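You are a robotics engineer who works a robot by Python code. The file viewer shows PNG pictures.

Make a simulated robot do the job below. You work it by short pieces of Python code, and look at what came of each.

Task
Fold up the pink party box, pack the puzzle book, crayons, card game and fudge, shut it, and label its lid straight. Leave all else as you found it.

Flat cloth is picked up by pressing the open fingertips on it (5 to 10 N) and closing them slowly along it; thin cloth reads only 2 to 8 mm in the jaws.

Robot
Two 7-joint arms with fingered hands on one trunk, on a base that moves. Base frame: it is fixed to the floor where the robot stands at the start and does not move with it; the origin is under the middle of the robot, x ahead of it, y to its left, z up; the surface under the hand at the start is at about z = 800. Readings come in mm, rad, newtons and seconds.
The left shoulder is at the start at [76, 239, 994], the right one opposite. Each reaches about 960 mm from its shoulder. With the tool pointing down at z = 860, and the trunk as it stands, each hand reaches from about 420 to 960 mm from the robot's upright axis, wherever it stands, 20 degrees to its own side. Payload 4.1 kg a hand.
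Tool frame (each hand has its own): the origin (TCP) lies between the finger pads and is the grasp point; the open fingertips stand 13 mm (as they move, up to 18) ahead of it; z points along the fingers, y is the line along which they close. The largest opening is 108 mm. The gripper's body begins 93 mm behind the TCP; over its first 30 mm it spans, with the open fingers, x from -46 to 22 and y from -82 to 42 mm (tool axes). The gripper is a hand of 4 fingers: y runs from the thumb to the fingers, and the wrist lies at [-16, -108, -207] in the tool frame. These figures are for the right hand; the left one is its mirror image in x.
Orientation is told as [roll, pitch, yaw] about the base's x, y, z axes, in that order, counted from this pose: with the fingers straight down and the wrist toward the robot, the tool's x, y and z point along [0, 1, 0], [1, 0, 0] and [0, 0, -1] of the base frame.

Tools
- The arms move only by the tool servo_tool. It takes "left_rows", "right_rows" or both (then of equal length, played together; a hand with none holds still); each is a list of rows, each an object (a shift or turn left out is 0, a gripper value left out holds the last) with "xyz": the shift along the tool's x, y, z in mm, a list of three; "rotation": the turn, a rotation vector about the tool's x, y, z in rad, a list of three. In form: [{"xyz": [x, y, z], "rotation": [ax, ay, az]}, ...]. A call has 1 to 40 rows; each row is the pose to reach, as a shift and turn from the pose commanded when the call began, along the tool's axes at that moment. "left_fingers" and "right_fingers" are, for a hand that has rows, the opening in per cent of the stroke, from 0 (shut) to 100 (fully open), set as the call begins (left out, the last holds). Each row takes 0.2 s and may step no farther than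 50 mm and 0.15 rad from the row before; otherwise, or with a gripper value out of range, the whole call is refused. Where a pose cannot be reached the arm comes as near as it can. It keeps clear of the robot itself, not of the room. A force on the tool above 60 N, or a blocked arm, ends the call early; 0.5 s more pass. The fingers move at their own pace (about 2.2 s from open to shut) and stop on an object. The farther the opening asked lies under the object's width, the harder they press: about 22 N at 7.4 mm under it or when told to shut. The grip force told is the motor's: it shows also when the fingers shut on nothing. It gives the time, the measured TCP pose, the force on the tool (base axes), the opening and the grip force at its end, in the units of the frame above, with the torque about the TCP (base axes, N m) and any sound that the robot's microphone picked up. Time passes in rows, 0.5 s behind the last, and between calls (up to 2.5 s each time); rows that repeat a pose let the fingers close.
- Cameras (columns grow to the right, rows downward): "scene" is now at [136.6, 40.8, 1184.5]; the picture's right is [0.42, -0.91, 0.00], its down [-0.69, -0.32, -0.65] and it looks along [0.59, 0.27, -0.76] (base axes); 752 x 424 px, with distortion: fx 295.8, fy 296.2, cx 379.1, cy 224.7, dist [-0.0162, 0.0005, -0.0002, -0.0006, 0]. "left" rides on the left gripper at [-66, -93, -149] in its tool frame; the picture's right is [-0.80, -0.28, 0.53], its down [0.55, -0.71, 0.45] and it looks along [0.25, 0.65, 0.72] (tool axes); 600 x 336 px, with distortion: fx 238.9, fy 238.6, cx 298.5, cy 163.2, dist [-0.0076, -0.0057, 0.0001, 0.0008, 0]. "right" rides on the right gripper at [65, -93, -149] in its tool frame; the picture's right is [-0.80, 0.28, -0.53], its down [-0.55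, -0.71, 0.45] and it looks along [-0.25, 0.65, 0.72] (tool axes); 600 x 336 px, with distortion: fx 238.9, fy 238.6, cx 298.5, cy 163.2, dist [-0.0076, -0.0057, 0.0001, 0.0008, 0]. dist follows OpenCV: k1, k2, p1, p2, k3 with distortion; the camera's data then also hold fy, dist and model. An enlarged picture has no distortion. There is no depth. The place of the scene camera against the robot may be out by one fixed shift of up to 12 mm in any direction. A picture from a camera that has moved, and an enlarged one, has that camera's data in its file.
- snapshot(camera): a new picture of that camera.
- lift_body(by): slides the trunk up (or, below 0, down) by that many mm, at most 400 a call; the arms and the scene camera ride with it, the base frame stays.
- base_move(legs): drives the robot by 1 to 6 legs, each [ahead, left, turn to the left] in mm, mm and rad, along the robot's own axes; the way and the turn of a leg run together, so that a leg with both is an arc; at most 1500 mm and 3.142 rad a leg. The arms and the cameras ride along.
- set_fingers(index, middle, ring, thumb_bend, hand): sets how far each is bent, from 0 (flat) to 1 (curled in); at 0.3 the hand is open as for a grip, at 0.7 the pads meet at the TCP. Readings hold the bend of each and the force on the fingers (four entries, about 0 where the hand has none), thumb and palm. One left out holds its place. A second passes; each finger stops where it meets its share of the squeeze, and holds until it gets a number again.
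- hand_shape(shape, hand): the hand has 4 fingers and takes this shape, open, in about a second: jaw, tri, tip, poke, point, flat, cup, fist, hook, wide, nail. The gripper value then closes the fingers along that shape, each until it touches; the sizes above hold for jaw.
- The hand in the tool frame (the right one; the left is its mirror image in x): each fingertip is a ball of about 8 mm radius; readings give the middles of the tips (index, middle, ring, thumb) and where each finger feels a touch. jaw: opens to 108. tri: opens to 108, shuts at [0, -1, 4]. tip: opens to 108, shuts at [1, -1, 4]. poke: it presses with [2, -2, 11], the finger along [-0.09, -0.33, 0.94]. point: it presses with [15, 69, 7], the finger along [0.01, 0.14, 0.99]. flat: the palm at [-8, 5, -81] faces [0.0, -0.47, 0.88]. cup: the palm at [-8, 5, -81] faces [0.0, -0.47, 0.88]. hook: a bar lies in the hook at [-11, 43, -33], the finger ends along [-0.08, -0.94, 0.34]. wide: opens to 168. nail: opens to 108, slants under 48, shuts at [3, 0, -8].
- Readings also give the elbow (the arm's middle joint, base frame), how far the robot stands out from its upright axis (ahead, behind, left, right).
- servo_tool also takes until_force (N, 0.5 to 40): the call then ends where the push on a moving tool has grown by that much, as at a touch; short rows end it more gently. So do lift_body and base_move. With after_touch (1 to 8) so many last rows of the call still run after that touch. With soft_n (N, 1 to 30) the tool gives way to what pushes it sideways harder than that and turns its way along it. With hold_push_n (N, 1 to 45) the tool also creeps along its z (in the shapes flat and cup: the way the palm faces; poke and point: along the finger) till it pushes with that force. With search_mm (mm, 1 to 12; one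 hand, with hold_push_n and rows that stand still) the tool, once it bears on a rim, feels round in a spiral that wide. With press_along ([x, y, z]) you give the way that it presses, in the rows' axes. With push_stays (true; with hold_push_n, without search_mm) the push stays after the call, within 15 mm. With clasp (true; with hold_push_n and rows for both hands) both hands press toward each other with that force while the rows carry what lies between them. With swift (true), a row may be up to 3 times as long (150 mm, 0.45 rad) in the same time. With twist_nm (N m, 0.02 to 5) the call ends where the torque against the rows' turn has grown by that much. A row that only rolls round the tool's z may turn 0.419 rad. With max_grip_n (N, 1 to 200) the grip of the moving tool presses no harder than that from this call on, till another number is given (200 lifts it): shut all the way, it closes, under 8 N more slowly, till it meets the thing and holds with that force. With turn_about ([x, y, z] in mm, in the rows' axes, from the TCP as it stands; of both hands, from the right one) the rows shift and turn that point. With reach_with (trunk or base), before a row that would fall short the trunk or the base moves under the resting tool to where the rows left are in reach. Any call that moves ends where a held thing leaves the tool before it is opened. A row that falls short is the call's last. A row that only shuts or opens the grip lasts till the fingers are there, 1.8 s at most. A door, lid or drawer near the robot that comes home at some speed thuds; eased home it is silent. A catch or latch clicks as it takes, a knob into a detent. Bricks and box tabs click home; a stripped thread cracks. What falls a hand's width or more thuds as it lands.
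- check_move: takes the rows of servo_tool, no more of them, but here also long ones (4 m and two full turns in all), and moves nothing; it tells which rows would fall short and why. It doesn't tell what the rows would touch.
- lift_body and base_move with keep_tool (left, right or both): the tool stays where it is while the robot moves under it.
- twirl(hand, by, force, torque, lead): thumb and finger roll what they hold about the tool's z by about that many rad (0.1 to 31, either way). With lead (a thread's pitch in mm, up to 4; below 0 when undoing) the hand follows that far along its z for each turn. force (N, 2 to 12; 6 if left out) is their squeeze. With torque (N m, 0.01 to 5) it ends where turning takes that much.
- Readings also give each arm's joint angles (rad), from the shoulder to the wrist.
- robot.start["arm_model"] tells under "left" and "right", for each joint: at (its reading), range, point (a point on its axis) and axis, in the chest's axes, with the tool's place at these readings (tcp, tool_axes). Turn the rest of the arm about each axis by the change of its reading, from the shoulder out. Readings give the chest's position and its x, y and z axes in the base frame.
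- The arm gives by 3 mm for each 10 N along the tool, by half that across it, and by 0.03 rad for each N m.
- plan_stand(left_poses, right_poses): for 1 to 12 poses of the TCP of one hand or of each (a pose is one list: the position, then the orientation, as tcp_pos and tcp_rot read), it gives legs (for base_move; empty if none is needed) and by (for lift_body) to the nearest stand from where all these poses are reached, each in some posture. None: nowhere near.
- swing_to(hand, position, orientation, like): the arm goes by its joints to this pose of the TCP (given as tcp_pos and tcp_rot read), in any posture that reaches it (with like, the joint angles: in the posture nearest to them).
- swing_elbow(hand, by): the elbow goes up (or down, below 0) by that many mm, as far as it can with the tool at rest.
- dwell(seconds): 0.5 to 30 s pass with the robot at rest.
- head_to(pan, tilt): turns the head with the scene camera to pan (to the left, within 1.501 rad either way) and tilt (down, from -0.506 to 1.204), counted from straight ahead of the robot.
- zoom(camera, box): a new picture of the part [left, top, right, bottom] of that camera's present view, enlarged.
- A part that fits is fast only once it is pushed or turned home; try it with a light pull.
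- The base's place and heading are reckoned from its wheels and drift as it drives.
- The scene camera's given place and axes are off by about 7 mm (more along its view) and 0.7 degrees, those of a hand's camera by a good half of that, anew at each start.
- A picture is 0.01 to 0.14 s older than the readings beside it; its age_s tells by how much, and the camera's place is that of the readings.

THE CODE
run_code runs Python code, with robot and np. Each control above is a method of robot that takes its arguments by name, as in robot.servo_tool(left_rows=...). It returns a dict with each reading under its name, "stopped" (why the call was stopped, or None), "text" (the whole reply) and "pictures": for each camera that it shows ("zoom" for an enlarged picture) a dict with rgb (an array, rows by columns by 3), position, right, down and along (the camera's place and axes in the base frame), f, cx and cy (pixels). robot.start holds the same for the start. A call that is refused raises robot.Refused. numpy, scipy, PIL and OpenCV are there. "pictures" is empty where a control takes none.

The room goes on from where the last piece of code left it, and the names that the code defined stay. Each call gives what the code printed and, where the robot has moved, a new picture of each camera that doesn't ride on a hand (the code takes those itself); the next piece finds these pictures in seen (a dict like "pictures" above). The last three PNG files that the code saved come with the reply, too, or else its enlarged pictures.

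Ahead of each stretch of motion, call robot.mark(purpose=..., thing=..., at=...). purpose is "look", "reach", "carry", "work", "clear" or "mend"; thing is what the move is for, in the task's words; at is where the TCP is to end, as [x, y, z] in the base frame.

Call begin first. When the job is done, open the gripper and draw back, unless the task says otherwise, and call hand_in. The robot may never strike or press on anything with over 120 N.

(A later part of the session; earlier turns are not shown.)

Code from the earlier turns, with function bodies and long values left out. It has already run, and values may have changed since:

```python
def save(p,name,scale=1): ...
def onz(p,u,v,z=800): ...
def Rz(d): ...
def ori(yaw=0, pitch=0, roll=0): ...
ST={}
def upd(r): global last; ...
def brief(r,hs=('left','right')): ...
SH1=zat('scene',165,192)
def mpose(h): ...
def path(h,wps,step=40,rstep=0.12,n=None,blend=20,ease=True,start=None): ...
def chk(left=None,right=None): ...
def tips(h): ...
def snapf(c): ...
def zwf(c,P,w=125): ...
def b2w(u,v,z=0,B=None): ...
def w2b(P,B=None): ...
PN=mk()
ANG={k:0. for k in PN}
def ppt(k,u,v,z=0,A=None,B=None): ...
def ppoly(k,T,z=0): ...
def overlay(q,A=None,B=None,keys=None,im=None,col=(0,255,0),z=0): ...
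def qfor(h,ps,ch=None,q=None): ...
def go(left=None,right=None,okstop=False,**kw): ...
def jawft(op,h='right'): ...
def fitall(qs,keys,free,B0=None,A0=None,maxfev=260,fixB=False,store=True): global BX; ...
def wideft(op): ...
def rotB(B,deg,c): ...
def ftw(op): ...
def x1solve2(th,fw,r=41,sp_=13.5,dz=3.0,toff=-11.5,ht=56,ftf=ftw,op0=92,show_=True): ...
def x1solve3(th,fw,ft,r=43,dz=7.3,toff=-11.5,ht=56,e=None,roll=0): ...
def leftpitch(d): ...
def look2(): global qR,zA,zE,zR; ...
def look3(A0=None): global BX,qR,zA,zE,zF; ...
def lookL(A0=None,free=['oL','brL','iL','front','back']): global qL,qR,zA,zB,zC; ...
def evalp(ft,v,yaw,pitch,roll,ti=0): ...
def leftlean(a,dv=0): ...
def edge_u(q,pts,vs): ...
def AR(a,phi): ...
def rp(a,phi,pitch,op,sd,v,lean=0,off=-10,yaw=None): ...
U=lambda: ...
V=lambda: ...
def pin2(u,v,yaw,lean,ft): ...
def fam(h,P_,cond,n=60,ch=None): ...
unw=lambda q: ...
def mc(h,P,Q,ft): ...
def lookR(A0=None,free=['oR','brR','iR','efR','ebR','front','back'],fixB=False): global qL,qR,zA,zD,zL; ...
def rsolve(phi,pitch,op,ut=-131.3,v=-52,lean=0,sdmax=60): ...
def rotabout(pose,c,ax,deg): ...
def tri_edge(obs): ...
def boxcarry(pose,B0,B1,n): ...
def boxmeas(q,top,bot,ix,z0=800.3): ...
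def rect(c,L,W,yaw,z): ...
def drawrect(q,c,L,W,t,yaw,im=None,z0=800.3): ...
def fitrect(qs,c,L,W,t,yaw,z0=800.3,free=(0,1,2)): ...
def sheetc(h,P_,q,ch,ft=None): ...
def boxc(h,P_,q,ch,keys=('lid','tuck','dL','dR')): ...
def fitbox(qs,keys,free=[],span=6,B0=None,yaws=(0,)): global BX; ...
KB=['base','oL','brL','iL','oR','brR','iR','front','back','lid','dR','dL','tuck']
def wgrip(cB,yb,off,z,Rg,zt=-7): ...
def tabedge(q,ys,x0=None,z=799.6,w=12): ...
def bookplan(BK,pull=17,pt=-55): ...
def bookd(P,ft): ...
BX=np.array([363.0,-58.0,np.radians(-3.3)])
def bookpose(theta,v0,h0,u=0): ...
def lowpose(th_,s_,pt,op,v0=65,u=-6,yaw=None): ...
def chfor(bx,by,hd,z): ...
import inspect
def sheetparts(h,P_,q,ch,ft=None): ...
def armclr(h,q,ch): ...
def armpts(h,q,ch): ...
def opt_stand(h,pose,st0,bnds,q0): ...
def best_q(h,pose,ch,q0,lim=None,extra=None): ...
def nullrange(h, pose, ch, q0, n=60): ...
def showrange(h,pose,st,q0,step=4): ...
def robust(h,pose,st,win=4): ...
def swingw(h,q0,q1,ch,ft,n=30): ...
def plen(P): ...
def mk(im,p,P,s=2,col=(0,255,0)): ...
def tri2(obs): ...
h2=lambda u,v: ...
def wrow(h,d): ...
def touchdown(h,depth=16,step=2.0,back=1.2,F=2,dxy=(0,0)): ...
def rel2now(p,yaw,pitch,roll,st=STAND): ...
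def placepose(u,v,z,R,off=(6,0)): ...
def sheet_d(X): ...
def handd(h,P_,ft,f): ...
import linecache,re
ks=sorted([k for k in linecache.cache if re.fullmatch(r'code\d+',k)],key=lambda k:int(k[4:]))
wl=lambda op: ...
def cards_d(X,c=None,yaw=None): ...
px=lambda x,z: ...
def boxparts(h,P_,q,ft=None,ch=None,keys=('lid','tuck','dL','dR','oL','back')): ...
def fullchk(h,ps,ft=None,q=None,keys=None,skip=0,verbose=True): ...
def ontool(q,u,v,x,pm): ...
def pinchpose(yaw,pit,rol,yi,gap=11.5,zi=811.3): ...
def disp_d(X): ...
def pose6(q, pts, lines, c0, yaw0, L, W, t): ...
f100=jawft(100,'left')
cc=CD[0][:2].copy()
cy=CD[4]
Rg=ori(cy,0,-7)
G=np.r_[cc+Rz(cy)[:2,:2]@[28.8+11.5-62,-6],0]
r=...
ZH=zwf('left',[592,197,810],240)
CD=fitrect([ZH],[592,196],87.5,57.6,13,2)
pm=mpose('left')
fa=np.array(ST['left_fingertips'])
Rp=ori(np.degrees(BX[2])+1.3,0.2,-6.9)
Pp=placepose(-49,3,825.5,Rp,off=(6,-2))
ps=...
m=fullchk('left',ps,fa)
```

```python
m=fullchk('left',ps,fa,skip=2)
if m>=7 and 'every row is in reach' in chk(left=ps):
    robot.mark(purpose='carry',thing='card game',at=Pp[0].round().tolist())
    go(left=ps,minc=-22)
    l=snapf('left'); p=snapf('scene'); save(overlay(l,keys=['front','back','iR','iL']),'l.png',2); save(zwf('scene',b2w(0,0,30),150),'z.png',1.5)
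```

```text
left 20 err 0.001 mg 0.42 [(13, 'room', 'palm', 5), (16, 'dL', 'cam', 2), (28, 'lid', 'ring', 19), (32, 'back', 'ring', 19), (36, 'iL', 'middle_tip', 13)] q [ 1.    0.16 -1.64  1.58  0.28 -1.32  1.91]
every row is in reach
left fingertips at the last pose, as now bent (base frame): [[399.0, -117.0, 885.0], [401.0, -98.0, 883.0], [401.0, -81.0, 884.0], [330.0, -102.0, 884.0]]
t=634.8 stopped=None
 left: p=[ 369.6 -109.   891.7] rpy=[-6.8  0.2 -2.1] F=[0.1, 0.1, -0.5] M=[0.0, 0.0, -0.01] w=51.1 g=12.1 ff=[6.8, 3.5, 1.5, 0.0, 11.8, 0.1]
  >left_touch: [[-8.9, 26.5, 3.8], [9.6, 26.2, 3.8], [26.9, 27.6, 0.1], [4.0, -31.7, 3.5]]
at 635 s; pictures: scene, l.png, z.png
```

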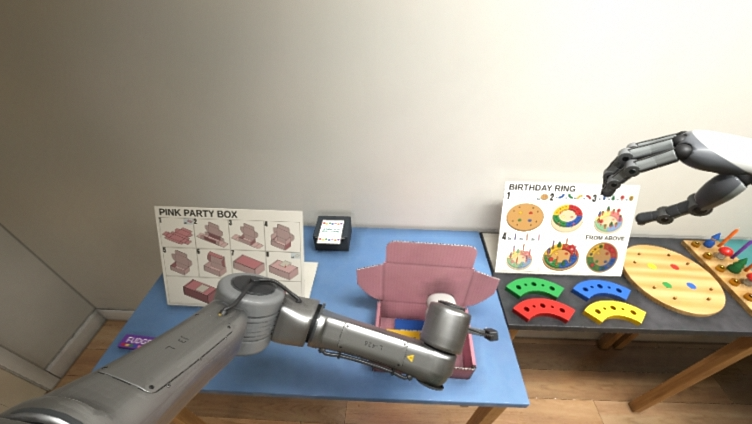

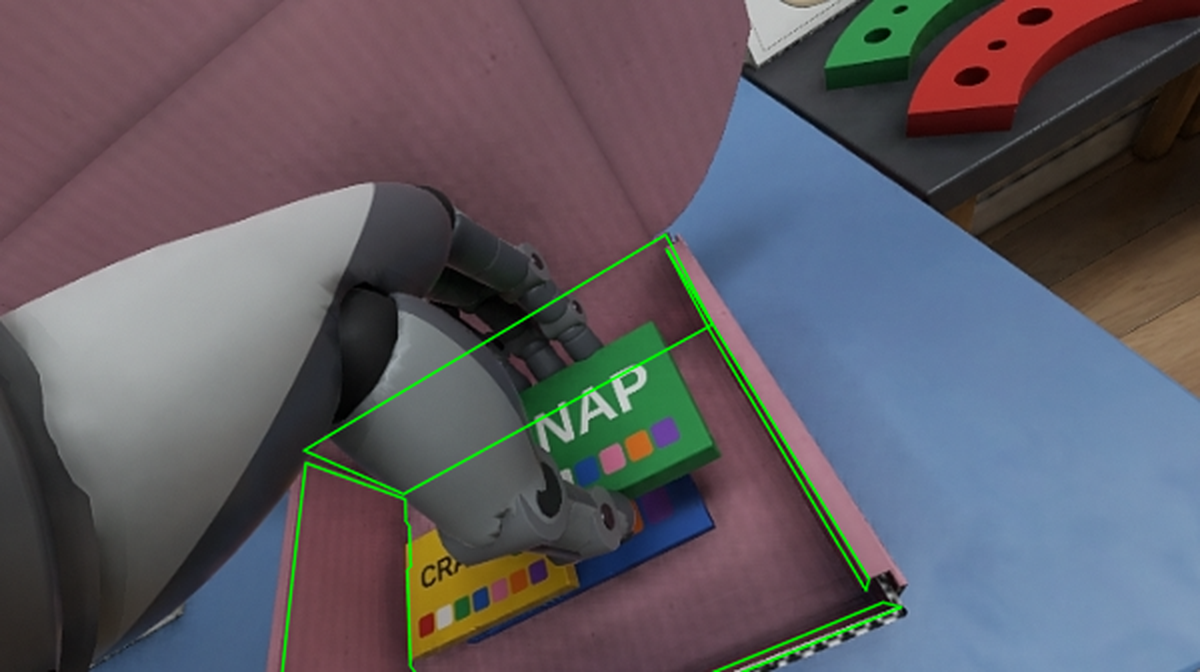

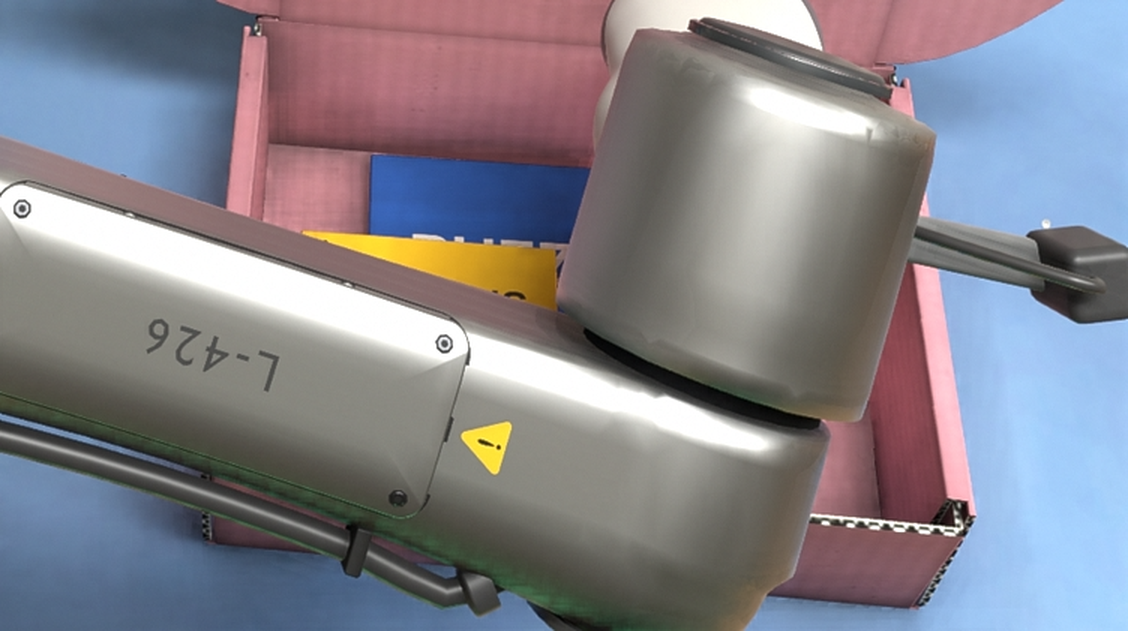

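```python
print('crayons FR bottom',w2b(onz(l,*h2(580,589),812)).round(1),'book FR top',w2b(onz(l,*h2(715,523),811.5)).round(1))
pm=mpose('left'); zt=pm[0][2]-1
print('cards top corners',w2b(onz(l,*h2(652,322),zt)).round(1),w2b(onz(l,*h2(716,441),zt)).round(1), 'tcp',w2b(pm[0]).round(1))
```

```text
crayons FR bottom [  1.9 -27.9   8.5] book FR top [-71.2 -26.6   8. ]
cards top corners [-93.6  31.4  87.2] [-94.8 -24.6  87.2] tcp [-55.8   5.8  88.2]
at 635 s; pictures: none, as the robot has not moved
```

```python
Pp=placepose(-47,3,825.5,Rp,off=(6,-2))
ps=path('left',[(Pp[0]+[0,0,8],Rp)],n=3)
if fullchk('left',ps+[Pp],fa)>6:
    go(left=ps,quiet=True)
    r=touchdown('left',depth=15,step=2.5,back=0.6,F=2)
    save(snapf('left'),'l.png',2); ZFu=zwf('scene',[347,706,805],64); save(ZFu,'z.png',1.5)
```

```text
left 4 err 0.001 mg 0.49 [(23, 'back', 'ring', 3), (25, 'lid', 'ring', 1), (32, 'front', 'thumb', 3), (40, 'iR', 'index_tip', 0), (47, 'oR', 'index_tip', 0)] q [ 0.93  0.12 -1.7   1.41  0.21 -1.19  1.94]
t=638.2 stopped=None
 left: p=[ 367.9 -104.1  826.6] rpy=[-6.9  0.2 -1.3] F=[-0.1, -0.7, 0.2] M=[-0.03, 0.02, -0.01] w=51.4 g=12.1 ff=[6.8, 3.6, 1.3, 0.1, 11.5, 0.0]
  >left_touch: [[-8.4, 25.7, 4.5], [10.1, 26.2, 4.1], [27.9, 26.0, 0.0], [3.7, -32.6, 2.6]]
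  >a touch in row 4; it went on from row 7
[[ 398.  -112.9  823.9]
 [ 400.4  -95.7  821.4]
 [ 400.9  -78.1  822.9]
 [ 330.   -99.4  822.9]]
at 638 s; pictures: scene, l.png, z.png
```

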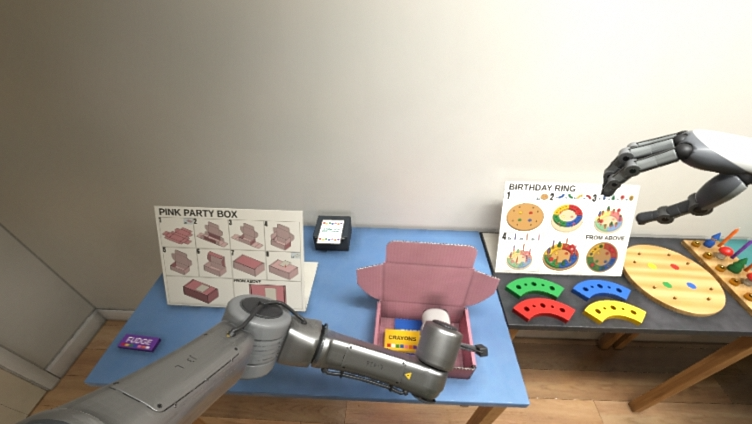

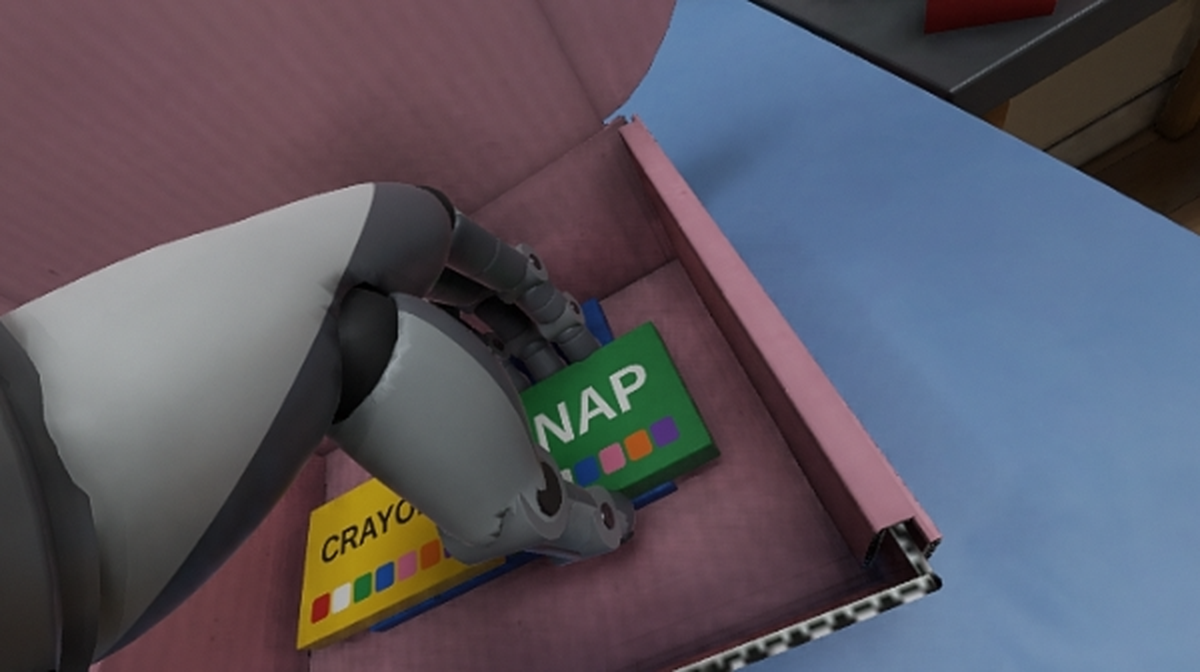

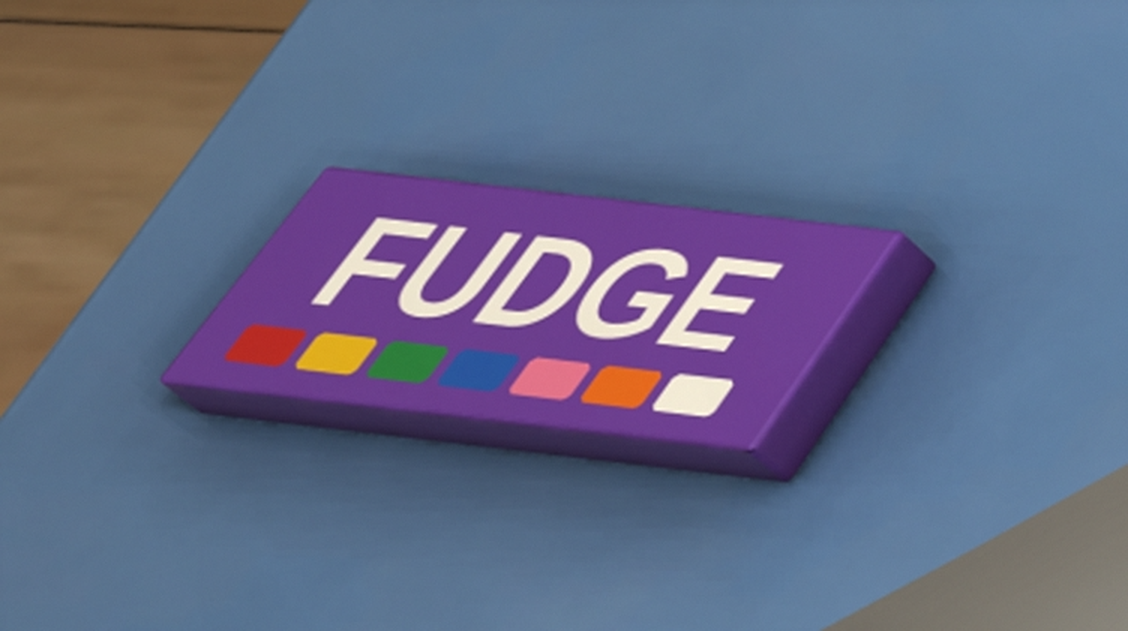

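```python
h15=lambda u,v:((u+.5)/1.5-.5,(v+.5)/1.5-.5)
FU=boxmeas(ZFu,[h15(161,381),h15(752,450),h15(900,231),h15(329,167)],[h15(203,412),h15(792,481),h15(937,263)],[0,1,2])
Rg=ori(FU[4],0,-7); G=np.r_[FU[0][:2]-[2.7,1.3]-6*Rg[:2,0],814]
pm=mpose('left')
ps=[pm,pm,pm]+path('left',[(pm[0]+[-3,0,98],pm[1]),(np.array([345,150,935.]),ori(-2,0,-7)),(G+[-4,-90,100],Rg),(G+[0,0,48],Rg)],step=42,blend=45)
m=fullchk('left',ps,jawft(64,'left')); o=qfor('left',ps+[(G,Rg)]); print(o[-1][0].round(2),o[-1][1]); t=chk(left=ps+[(G+[0,0,20],Rg),(G,Rg)])
if m>8 and 'every row is in reach' in t:
    robot.mark(purpose='clear',thing='card game',at=(pm[0]+[0,0,98]).round().tolist())
    robot.mark(purpose='reach',thing='fudge',at=G.round().tolist())
    go(left=ps,lf=62,max_grip_n=200,okstop=True,minc=-22); print(ST['left_joint angles'])
    ZH=zwf('left',FU[0],190); FU2=fitrect([ZH],FU[0]-[2.7,1.3,0],*FU[1:]); save(drawrect(ZH,*FU2),'z.png',2); save(zwf('scene',b2w(0,0,30),150),'z2.png',1.3)
```

```text
centre [345.5 706.6 811.3] L 98.6 W 35.6 t 11.0 yaw -4.6 -4.0 err 0.2
   left 29 err 0.0 mg 0.32 [(16, 'back', 'index', 0), (21, 'lid', 'index', 3), (26, 'front', 'thumb', 0), (38, 'iL', 'ring_tip', 9), (38, 'oL', 'middle_tip', 10)] q [ 0.4   1.32 -1.29  1.04 -0.03  0.4   1.63]
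[ 0.38  1.19 -1.28  0.87  0.    0.45  1.55] 0.0008945108117561369
every row is in reach
left fingertips at the last pose, as now bent (base frame): [[372.0, 689.0, 808.0], [374.0, 706.0, 806.0], [375.0, 724.0, 808.0], [304.0, 706.0, 808.0]]
t=645.9 stopped=None
 left: p=[343.4 702.  860.5] rpy=[-7.1  0.1 -4.4] F=[0.3, -1.2, 0.2] M=[0.01, 0.01, 0.02] w=68.0 g=0.1 ff=[0.0, 0.0, 0.1, 0.0, 0.0, 0.1]
[0.375, 1.328, -1.253, 1.063, -0.061, 0.384, 1.649]
rect [341.9 706.5  -4.6  98.6  35.6  11. ]
at 646 s; pictures: scene, z.png, z2.png
```

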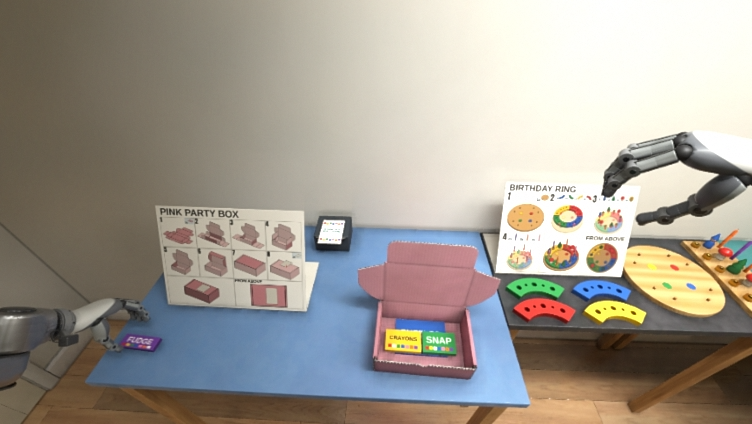

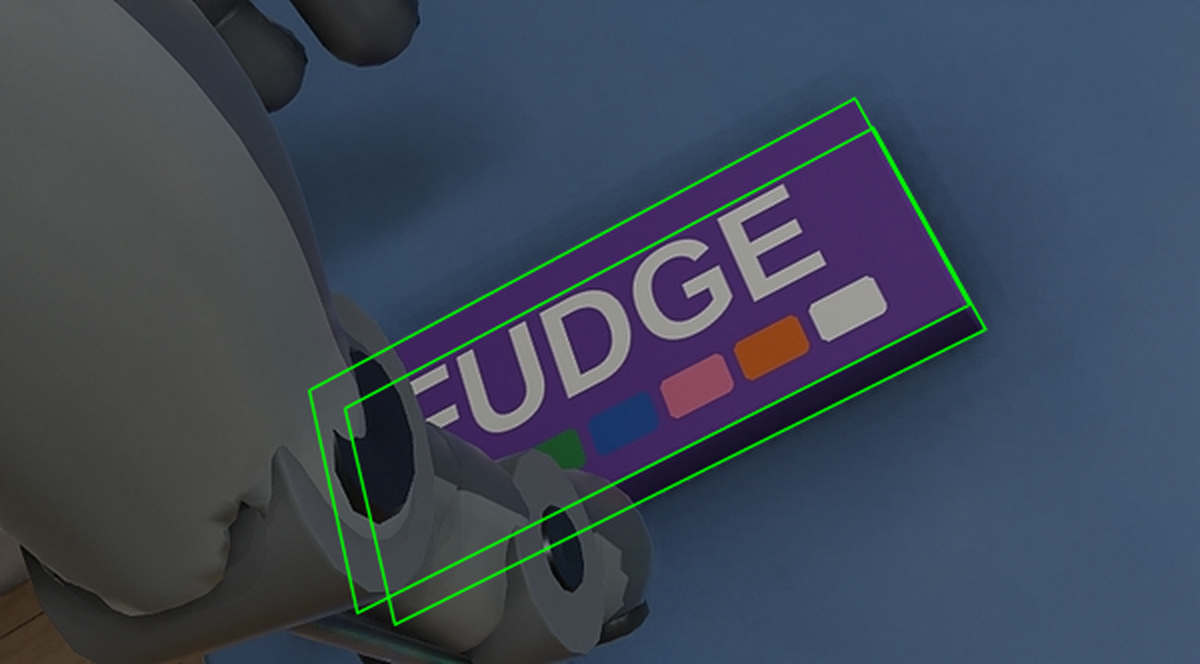

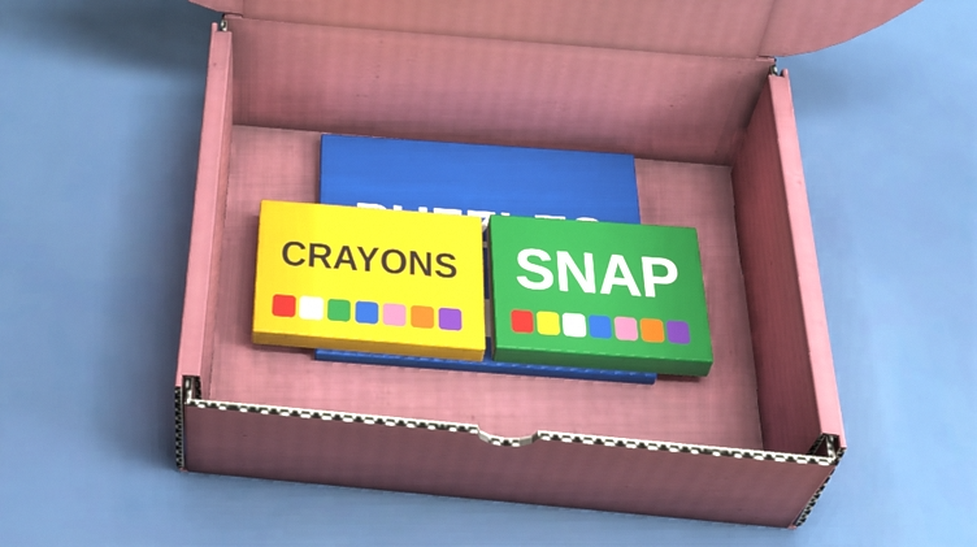

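```python
Rg=ori(FU2[4],0.2,-7); G=np.r_[FU2[0][:2]-6*Rg[:2,0]+1.0*Rg[:2,1],0]
go(left=path('left',[(G+[0,0,823],Rg)],n=3),lf=47,minc=-22,quiet=True)
r=touchdown('left',depth=14,step=1.75,back=0.8); print(ST['left_fingertips']); print(((tips('left')-np.r_[FU2[0][:2],800.3])@Rz(FU2[4])).round(1))
```

```text
t=649.1 stopped=None
 left: p=[341.2 697.5 814.5] rpy=[-7.1  0.2 -4.9] F=[-0.6, -0.1, 0.6] M=[0.01, -0.03, 0.0] w=50.5 g=0.0 ff=[0.0, 0.3, 0.0, 0.1, 0.0, 0.0]
  >a touch in row 6; it went on from row 9
[[373.  685.3 811.5]
 [374.5 702.8 809.6]
 [377.6 721.4 810.5]
 [307.7 703.1 811.8]]
[[-9.0, 32.7, 4.0], [8.7, 32.7, 3.7], [27.2, 34.2, 0.5], [3.0, -33.8, 2.5]]
[[ 32.7 -18.7  11.2]
 [ 32.8  -1.1   9.3]
 [ 34.4  17.7  10.2]
 [-33.7  -6.2  11.5]]
at 649 s; pictures: scene
```

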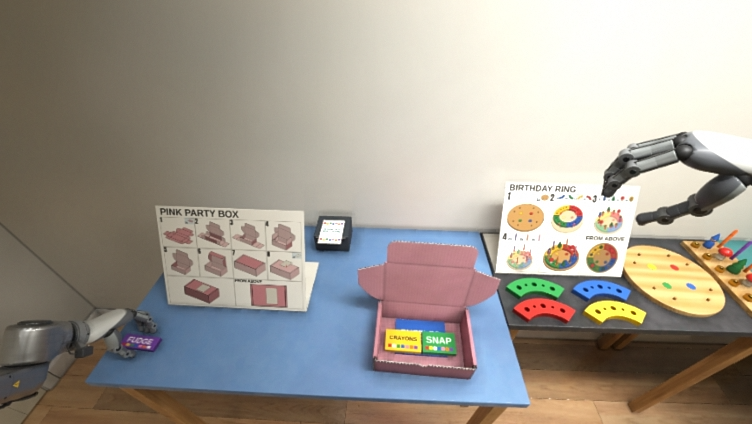

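```python
pm=mpose('left'); Rg2=ori(FU2[4],-1.0,-7)
r=go(left=[(pm[0]+[0,2,0.2],Rg2),(pm[0]+[0,2.5,0],Rg2)]+[(pm[0]+[0,2.5,-0.4],Rg2)]*4,lf=0,max_grip_n=12,minc=-22); print(tips('left').round(1),ST['left_fingertips'])
ZH=zwf('left',FU[0],220); FU3=fitrect([ZH],*FU2); save(drawrect(ZH,*FU3),'z.png',2)
```

```text
t=650.7 stopped=None
 left: p=[340.7 701.1 814.1] rpy=[-7.  -1.4 -4.4] F=[0.4, -0.2, 0.6] M=[-0.03, -0.02, 0.03] w=30.2 g=11.7 ff=[7.3, 2.3, 2.3, 0.0, 11.9, 0.1]
  >left_mean force: [-0.1, 0.02, 0.04]
  >left_touch: [[-9.5, 16.4, 3.0], [9.5, 15.8, 4.1], [27.5, 15.7, -0.1], [2.5, -19.6, 2.7]]
  >right_mean force: [-0.06, -0.27, -0.18]
[[362.1 690.3 811.8]
 [363.8 708.4 809.9]
 [364.1 725.9 810.1]
 [316.  704.6 810.4]] [[-8.7, 22.1, 3.9], [9.5, 22.4, 3.6], [26.9, 21.3, 1.2], [2.0, -25.0, 2.9]]
rect [340.4 706.4  -3.6  98.6  35.6  11. ]
at 651 s; pictures: scene, z.png
```

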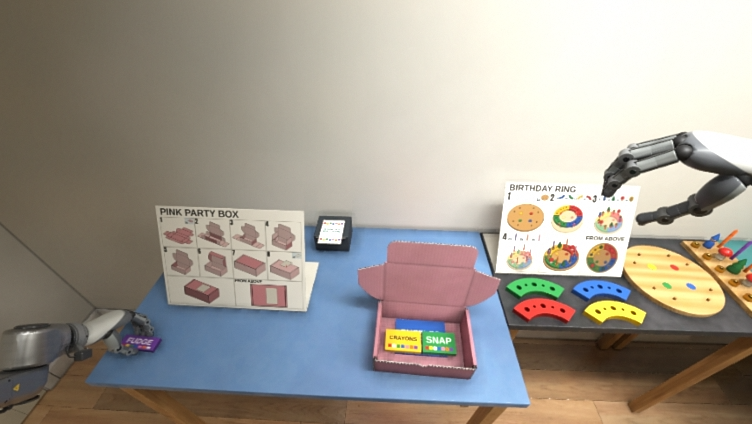

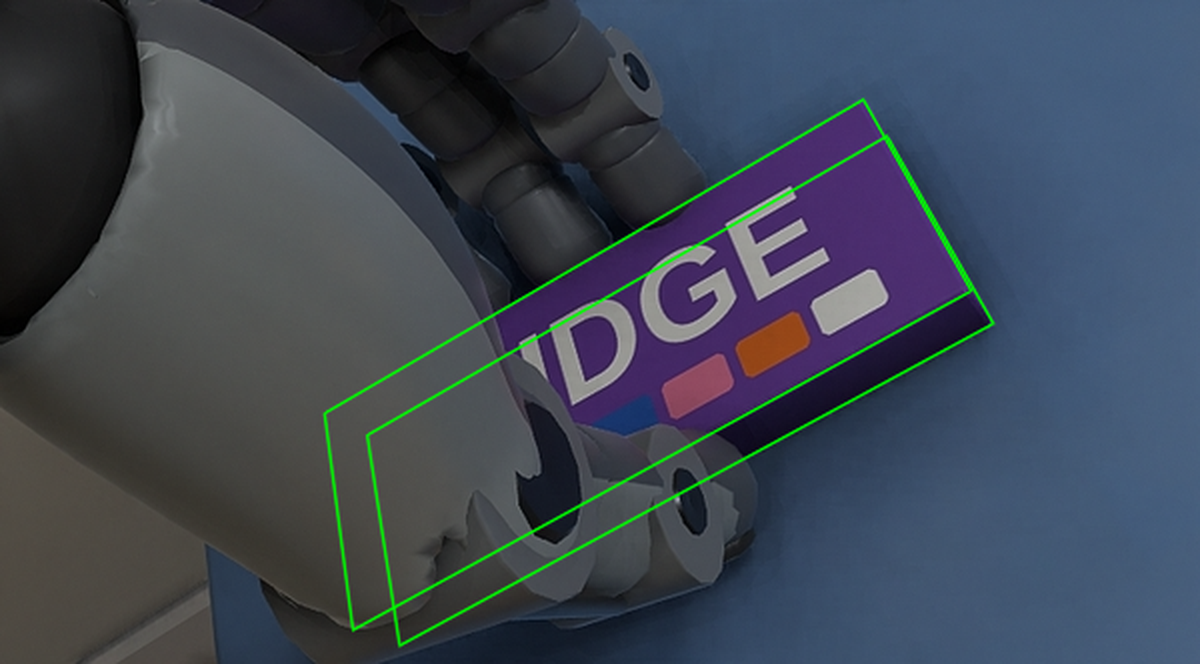

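```python
pm=mpose('left'); fa=np.array(ST['left_fingertips']); Rp=ori(np.degrees(BX[2])-0.8,-1.4,-7)
Pp=placepose(48,3,837.5,Rp,off=(5.3,-0.7))
ps=[(pm[0]+[0,0,4],pm[1]),(pm[0]+[0,-1,13],pm[1])]
ps+=path('left',[(pm[0]+[0,-50,65],pm[1]),(np.array([345,230,928.]),Rp),(Pp[0]+[0,0,92],Rp),(Pp[0]+[0,0,8],Rp)],step=42,blend=35,start=ps[-1])
m=fullchk('left',ps,fa); o=qfor('left',ps); print(np.abs(np.diff([k[0] for k in o],axis=0)).max(), [p_[0].round(0)[1:].tolist() for p_ in ps[-10:]])
if m>8 and 'every row is in reach' in chk(left=ps):
    robot.mark(purpose='carry',thing='fudge',at=Pp[0].round().tolist())
    go(left=ps,minc=-22)
    r=touchdown('left',depth=15,step=2.5,back=0.6,F=2); print(ST['left_joint angles'])
    save(snapf('left'),'l.png',2)
```

```text
left 26 err 0.002 mg 0.34 [(27, 'iL', 'ring', 25), (33, 'back', 'index', 25), (33, 'lid', 'index', 25), (34, 'oL', 'ring', 25), (38, 'front', 'thumb', 25)] q [ 0.85  0.37 -1.64  1.65  0.1  -1.19  1.84]
0.1548126270289688 [[201.0, 928.0], [164.0, 928.0], [127.0, 929.0], [93.0, 929.0], [61.0, 929.0], [30.0, 929.0], [2.0, 924.0], [-10.0, 900.0], [-10.0, 872.0], [-10.0, 846.0]]
every row is in reach
left fingertips at the last pose, as now bent (base frame): [[394.0, -22.0, 842.0], [395.0, -3.0, 840.0], [396.0, 14.0, 841.0], [347.0, -8.0, 841.0]]
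t=656.5 stopped=None
 left: p=[372.2 -14.9 843.7] rpy=[-6.8 -1.2 -4. ] F=[-1.0, 0.4, 0.0] M=[0.02, 0.02, 0.01] w=29.0 g=12.2 ff=[6.8, 2.4, 2.1, 0.0, 11.2, 0.0]
  >left_touch: [[-9.2, 17.3, 4.8], [10.1, 16.3, 4.1], [27.2, 16.6, -0.5], [2.1, -20.5, 2.9]]
t=659.4 stopped=None
 left: p=[372.4 -10.9 839.8] rpy=[-6.8 -1.1 -3.6] F=[-0.7, 0.3, -0.3] M=[-0.02, -0.01, 0.01] w=28.9 g=11.8 ff=[6.2, 2.6, 2.6, 0.0, 11.5, 0.0]
  >left_touch: [[-8.4, 17.5, 4.3], [10.0, 15.9, 4.5], [26.8, 15.9, 0.5], [1.9, -20.4, 3.0]]
  >a touch in row 5; it went on from row 7
[[392.4 -20.6 837.6]
 [395.4  -3.3 835.5]
 [395.1  15.  837.2]
 [347.6  -7.7 836.2]]
[0.827, 0.361, -1.623, 1.648, 0.086, -1.199, 1.831]
at 659 s; pictures: scene, l.png
```

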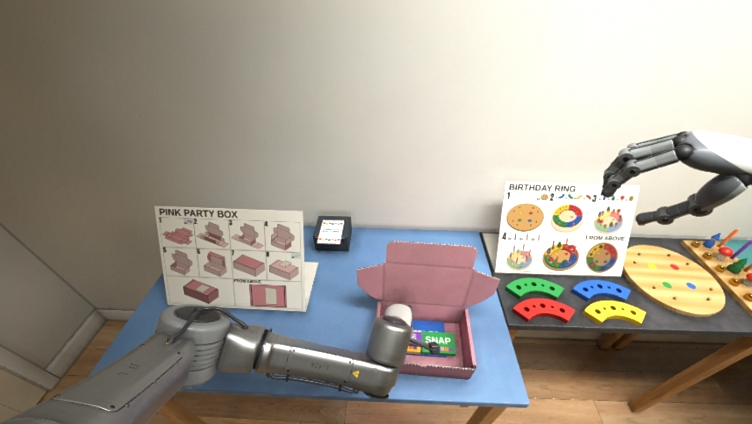

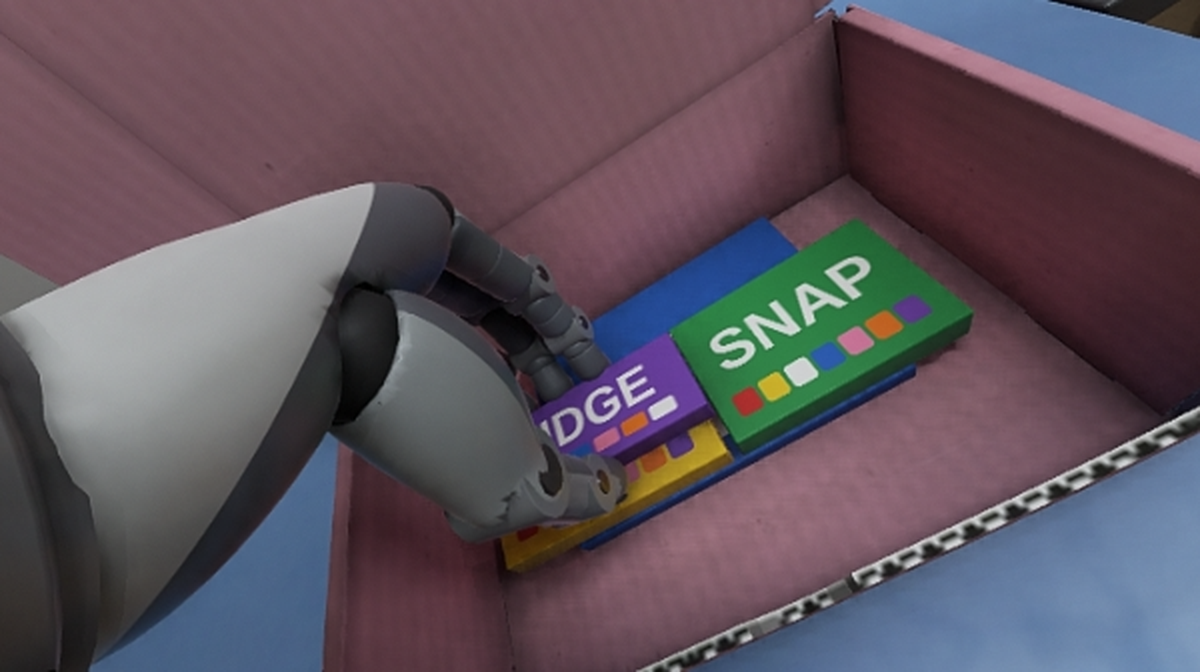

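```python
for k in('back','lid','tuck','dL','front','iL','brL','oL'): print(k,PN[k])
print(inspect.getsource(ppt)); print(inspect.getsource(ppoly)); print(KB)
print(type(SH1))
save(SH1,'sh.png',2)
# look for crease stiffness notes in earlier code
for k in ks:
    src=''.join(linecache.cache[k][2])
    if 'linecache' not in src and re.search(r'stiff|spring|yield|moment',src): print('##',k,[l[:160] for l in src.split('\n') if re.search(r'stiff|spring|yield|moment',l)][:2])
```

```text
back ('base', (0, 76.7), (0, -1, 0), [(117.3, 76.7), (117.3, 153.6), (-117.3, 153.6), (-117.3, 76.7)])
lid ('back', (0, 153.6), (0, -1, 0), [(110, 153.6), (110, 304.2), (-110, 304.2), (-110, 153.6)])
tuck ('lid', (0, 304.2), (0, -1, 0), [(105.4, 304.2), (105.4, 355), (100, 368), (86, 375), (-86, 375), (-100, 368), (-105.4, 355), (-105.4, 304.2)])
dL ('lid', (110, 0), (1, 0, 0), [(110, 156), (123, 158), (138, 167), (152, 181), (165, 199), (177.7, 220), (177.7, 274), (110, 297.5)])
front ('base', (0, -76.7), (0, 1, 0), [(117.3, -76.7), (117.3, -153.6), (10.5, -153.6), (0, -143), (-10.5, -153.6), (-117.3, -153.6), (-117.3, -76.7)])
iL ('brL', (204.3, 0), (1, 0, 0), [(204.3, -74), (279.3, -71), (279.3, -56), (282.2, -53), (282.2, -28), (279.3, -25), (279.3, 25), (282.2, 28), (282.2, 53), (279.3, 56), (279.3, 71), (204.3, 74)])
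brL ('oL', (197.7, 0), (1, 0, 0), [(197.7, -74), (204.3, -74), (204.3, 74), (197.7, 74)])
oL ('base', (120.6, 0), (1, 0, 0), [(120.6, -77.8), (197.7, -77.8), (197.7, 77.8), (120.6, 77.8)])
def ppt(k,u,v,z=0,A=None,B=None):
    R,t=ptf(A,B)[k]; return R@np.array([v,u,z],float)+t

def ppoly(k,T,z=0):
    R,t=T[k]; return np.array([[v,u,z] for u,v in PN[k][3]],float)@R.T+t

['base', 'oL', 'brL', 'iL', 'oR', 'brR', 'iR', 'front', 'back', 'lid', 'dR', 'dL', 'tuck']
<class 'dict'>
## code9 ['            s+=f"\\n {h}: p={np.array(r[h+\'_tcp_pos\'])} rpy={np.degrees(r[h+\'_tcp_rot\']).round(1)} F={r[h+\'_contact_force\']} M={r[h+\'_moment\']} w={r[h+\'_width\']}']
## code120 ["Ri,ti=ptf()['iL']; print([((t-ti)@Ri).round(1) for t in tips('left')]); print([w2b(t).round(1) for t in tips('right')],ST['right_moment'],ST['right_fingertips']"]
at 659 s; pictures: sh.png
```

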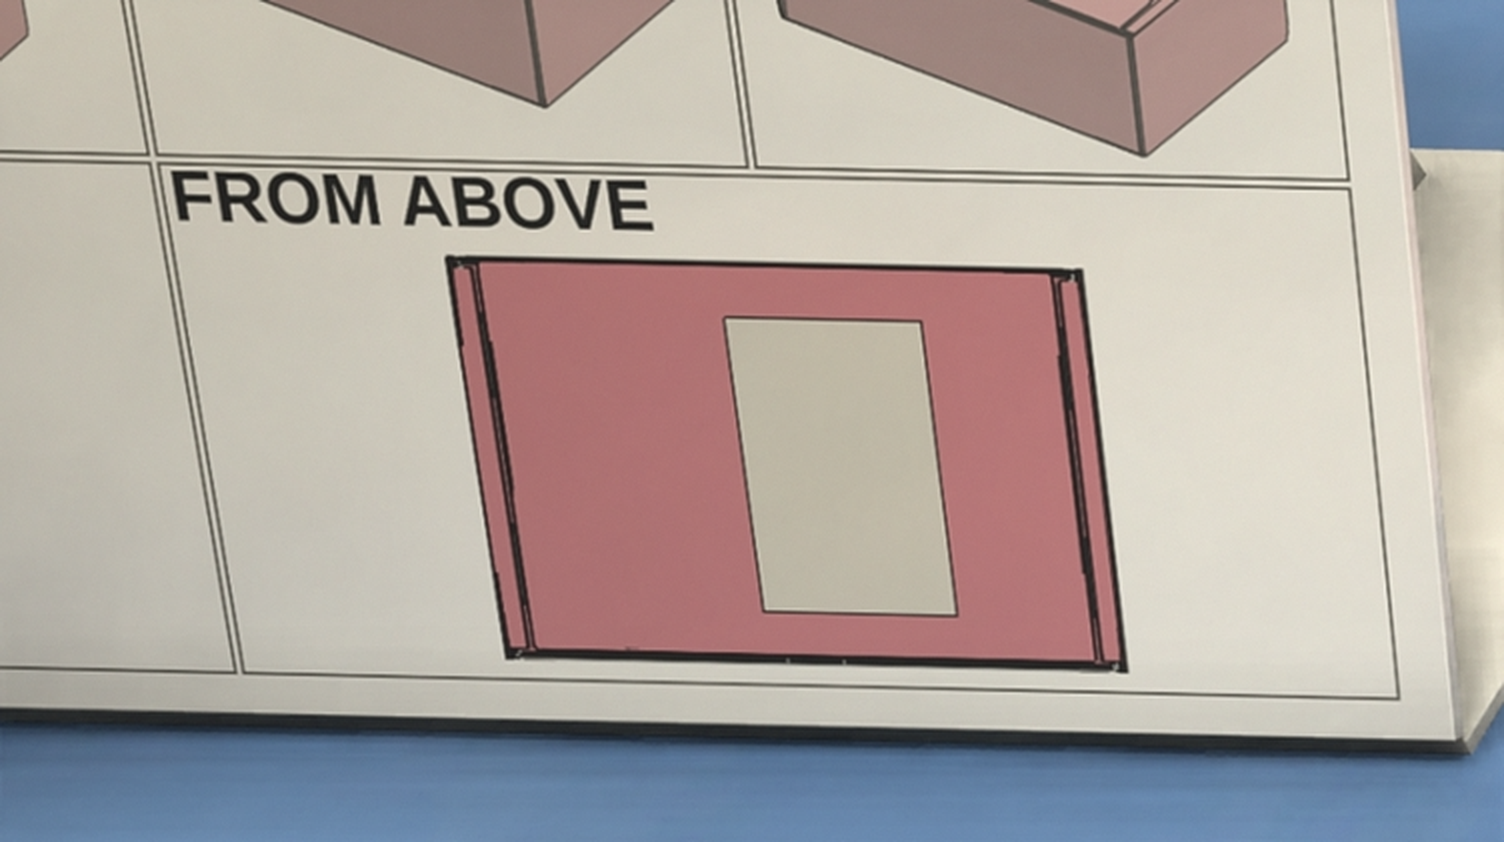

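```python
zs=zwf('scene',[530,560,925],95); save(zs,'z.png',2)
zs2=zwf('scene',[530,380,925],80); save(zs2,'z2.png',2)
print(ST['left_tcp_pos'],ST['left_width'],ST['left_finger_force'],ST['right_tcp_pos'],ST['right_joint angles'],ST['chest position'],ST['robot x, y, heading'])
```

```text
[372.4, -10.9, 839.8] 28.9 11.8 [332.1, -296.5, 1325.8] [1.587, 2.03, -1.838, 2.082, -0.138, 0.634, 1.614] [-159.7, 41.2, 1372.8] [-164.8, 44.2, 0.024]
at 659 s; pictures: z.png, z2.png
```

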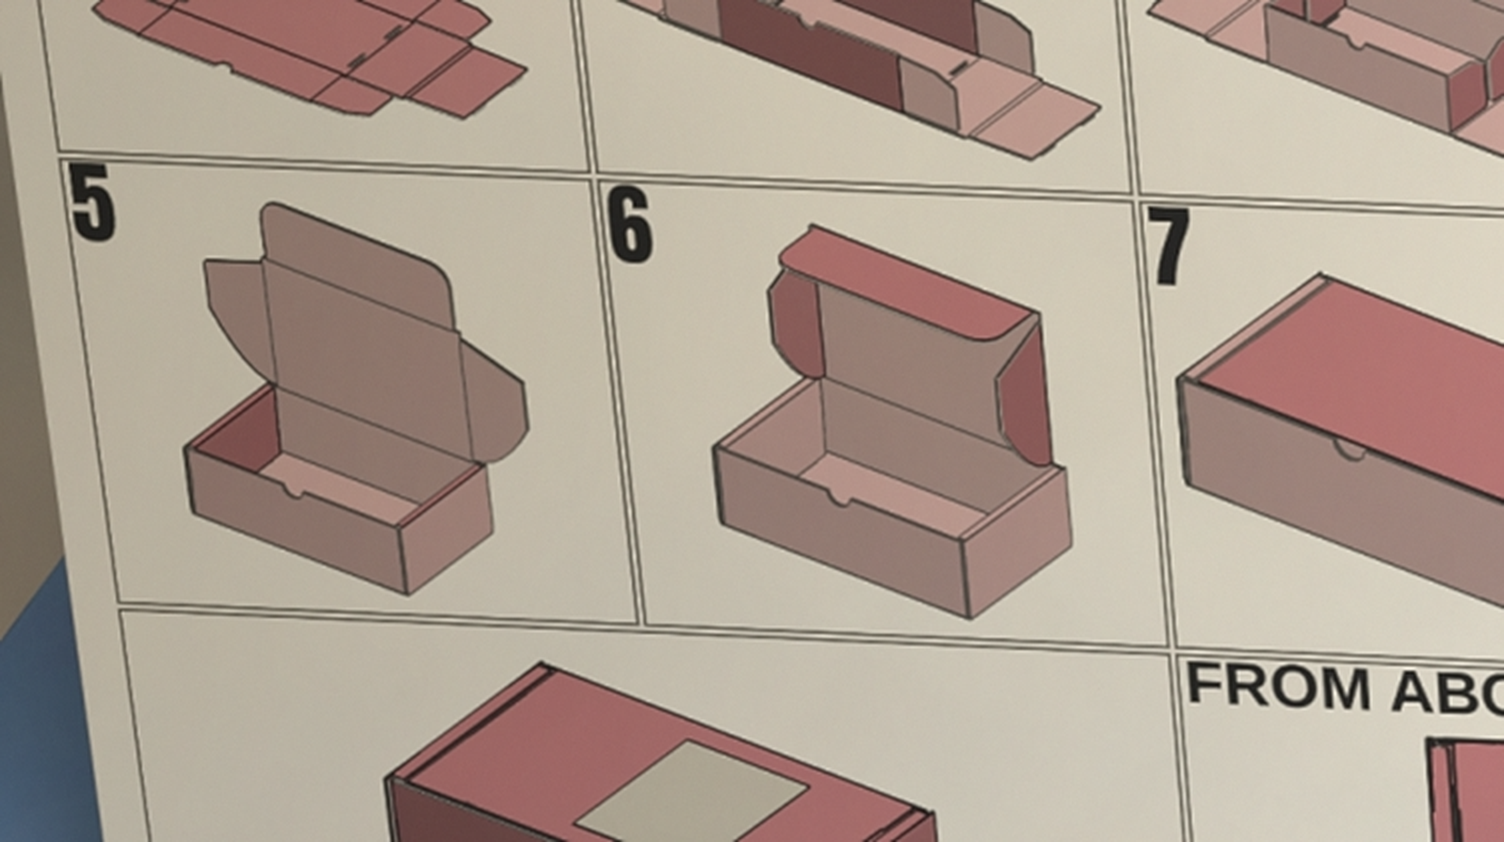

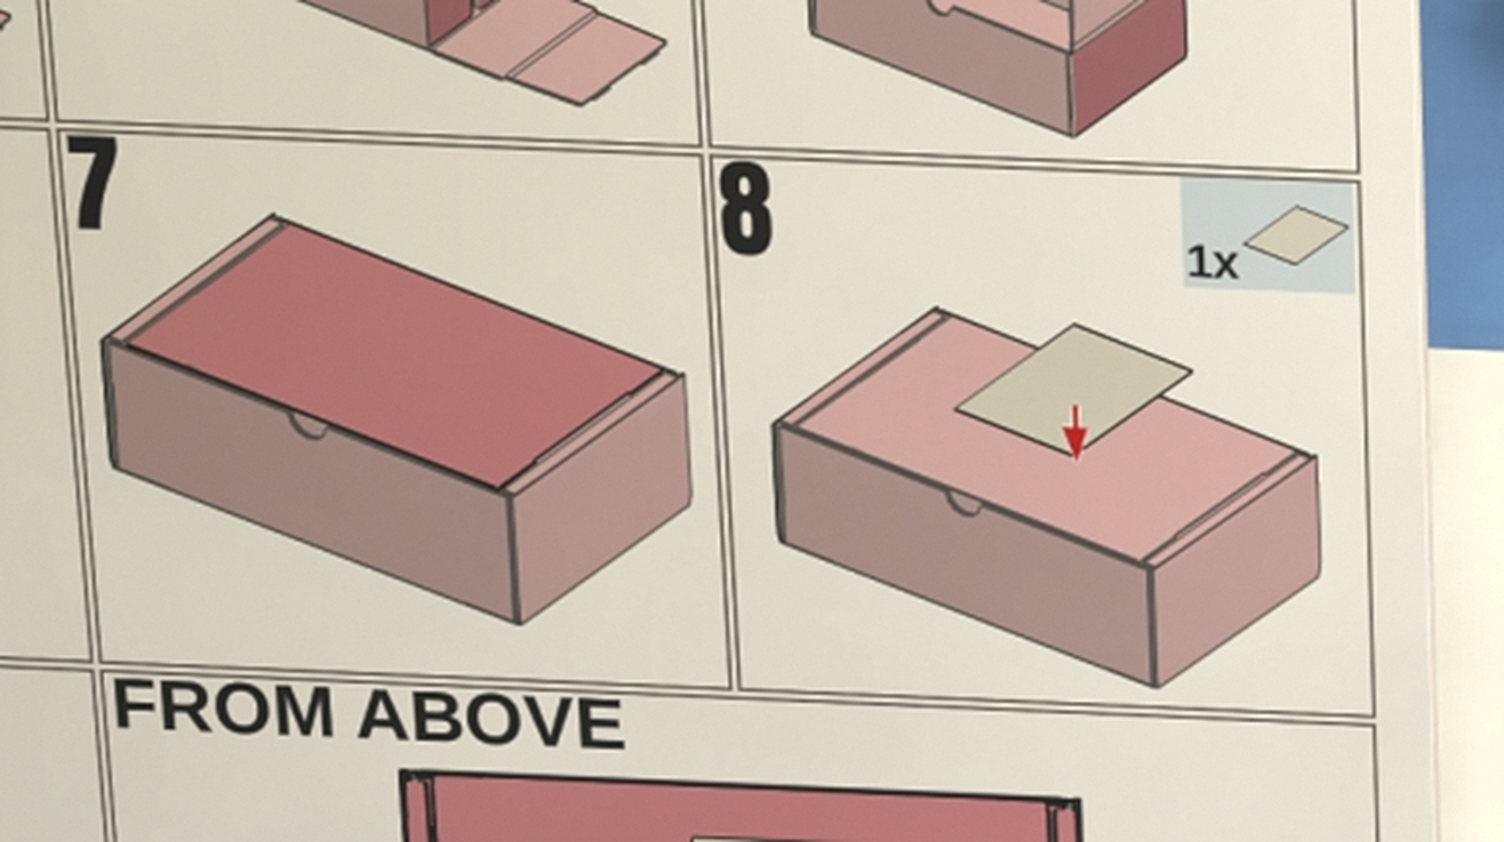

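```python
p=snapf('scene'); zl=zwf('scene',ppt('lid',0,270),170); rr=snapf('right'); ll=snapf('left')
print(BX,{k:round(ANG[k],1) for k in('back','lid','tuck','dL','dR','front')})
B_,A_=fitall([zl,ll],['tuck','dL','dR','lid','oR'],['lid','tuck','dL','dR'],store=False,maxfev=500)
save(overlay(zl,keys=['tuck','dL','dR','lid','back']),'z.png',2); save(overlay(rr,keys=['tuck','dL','dR','lid','back']),'r.png',2)
print('crease',ppt('tuck',0,304.2),'top',ppt('tuck',0,375),'hinge',ppt('lid',0,153.6))
```

```text
[366.66 -52.95  -0.05] {'back': 84.8, 'lid': 1.1, 'tuck': 0.4, 'dL': -0.0, 'dR': 3.0, 'front': 85.7}
B [366.23 -54.47] -2.97 {'lid': 1.6, 'tuck': 0.5, 'dL': 1.8, 'dR': 4.3} gain 1.733
crease [ 460.95  -57.75 1028.8 ] top [ 465.49  -57.98 1099.45] hinge [450.22 -57.21 878.58]
at 659 s; pictures: z.png, r.png
```

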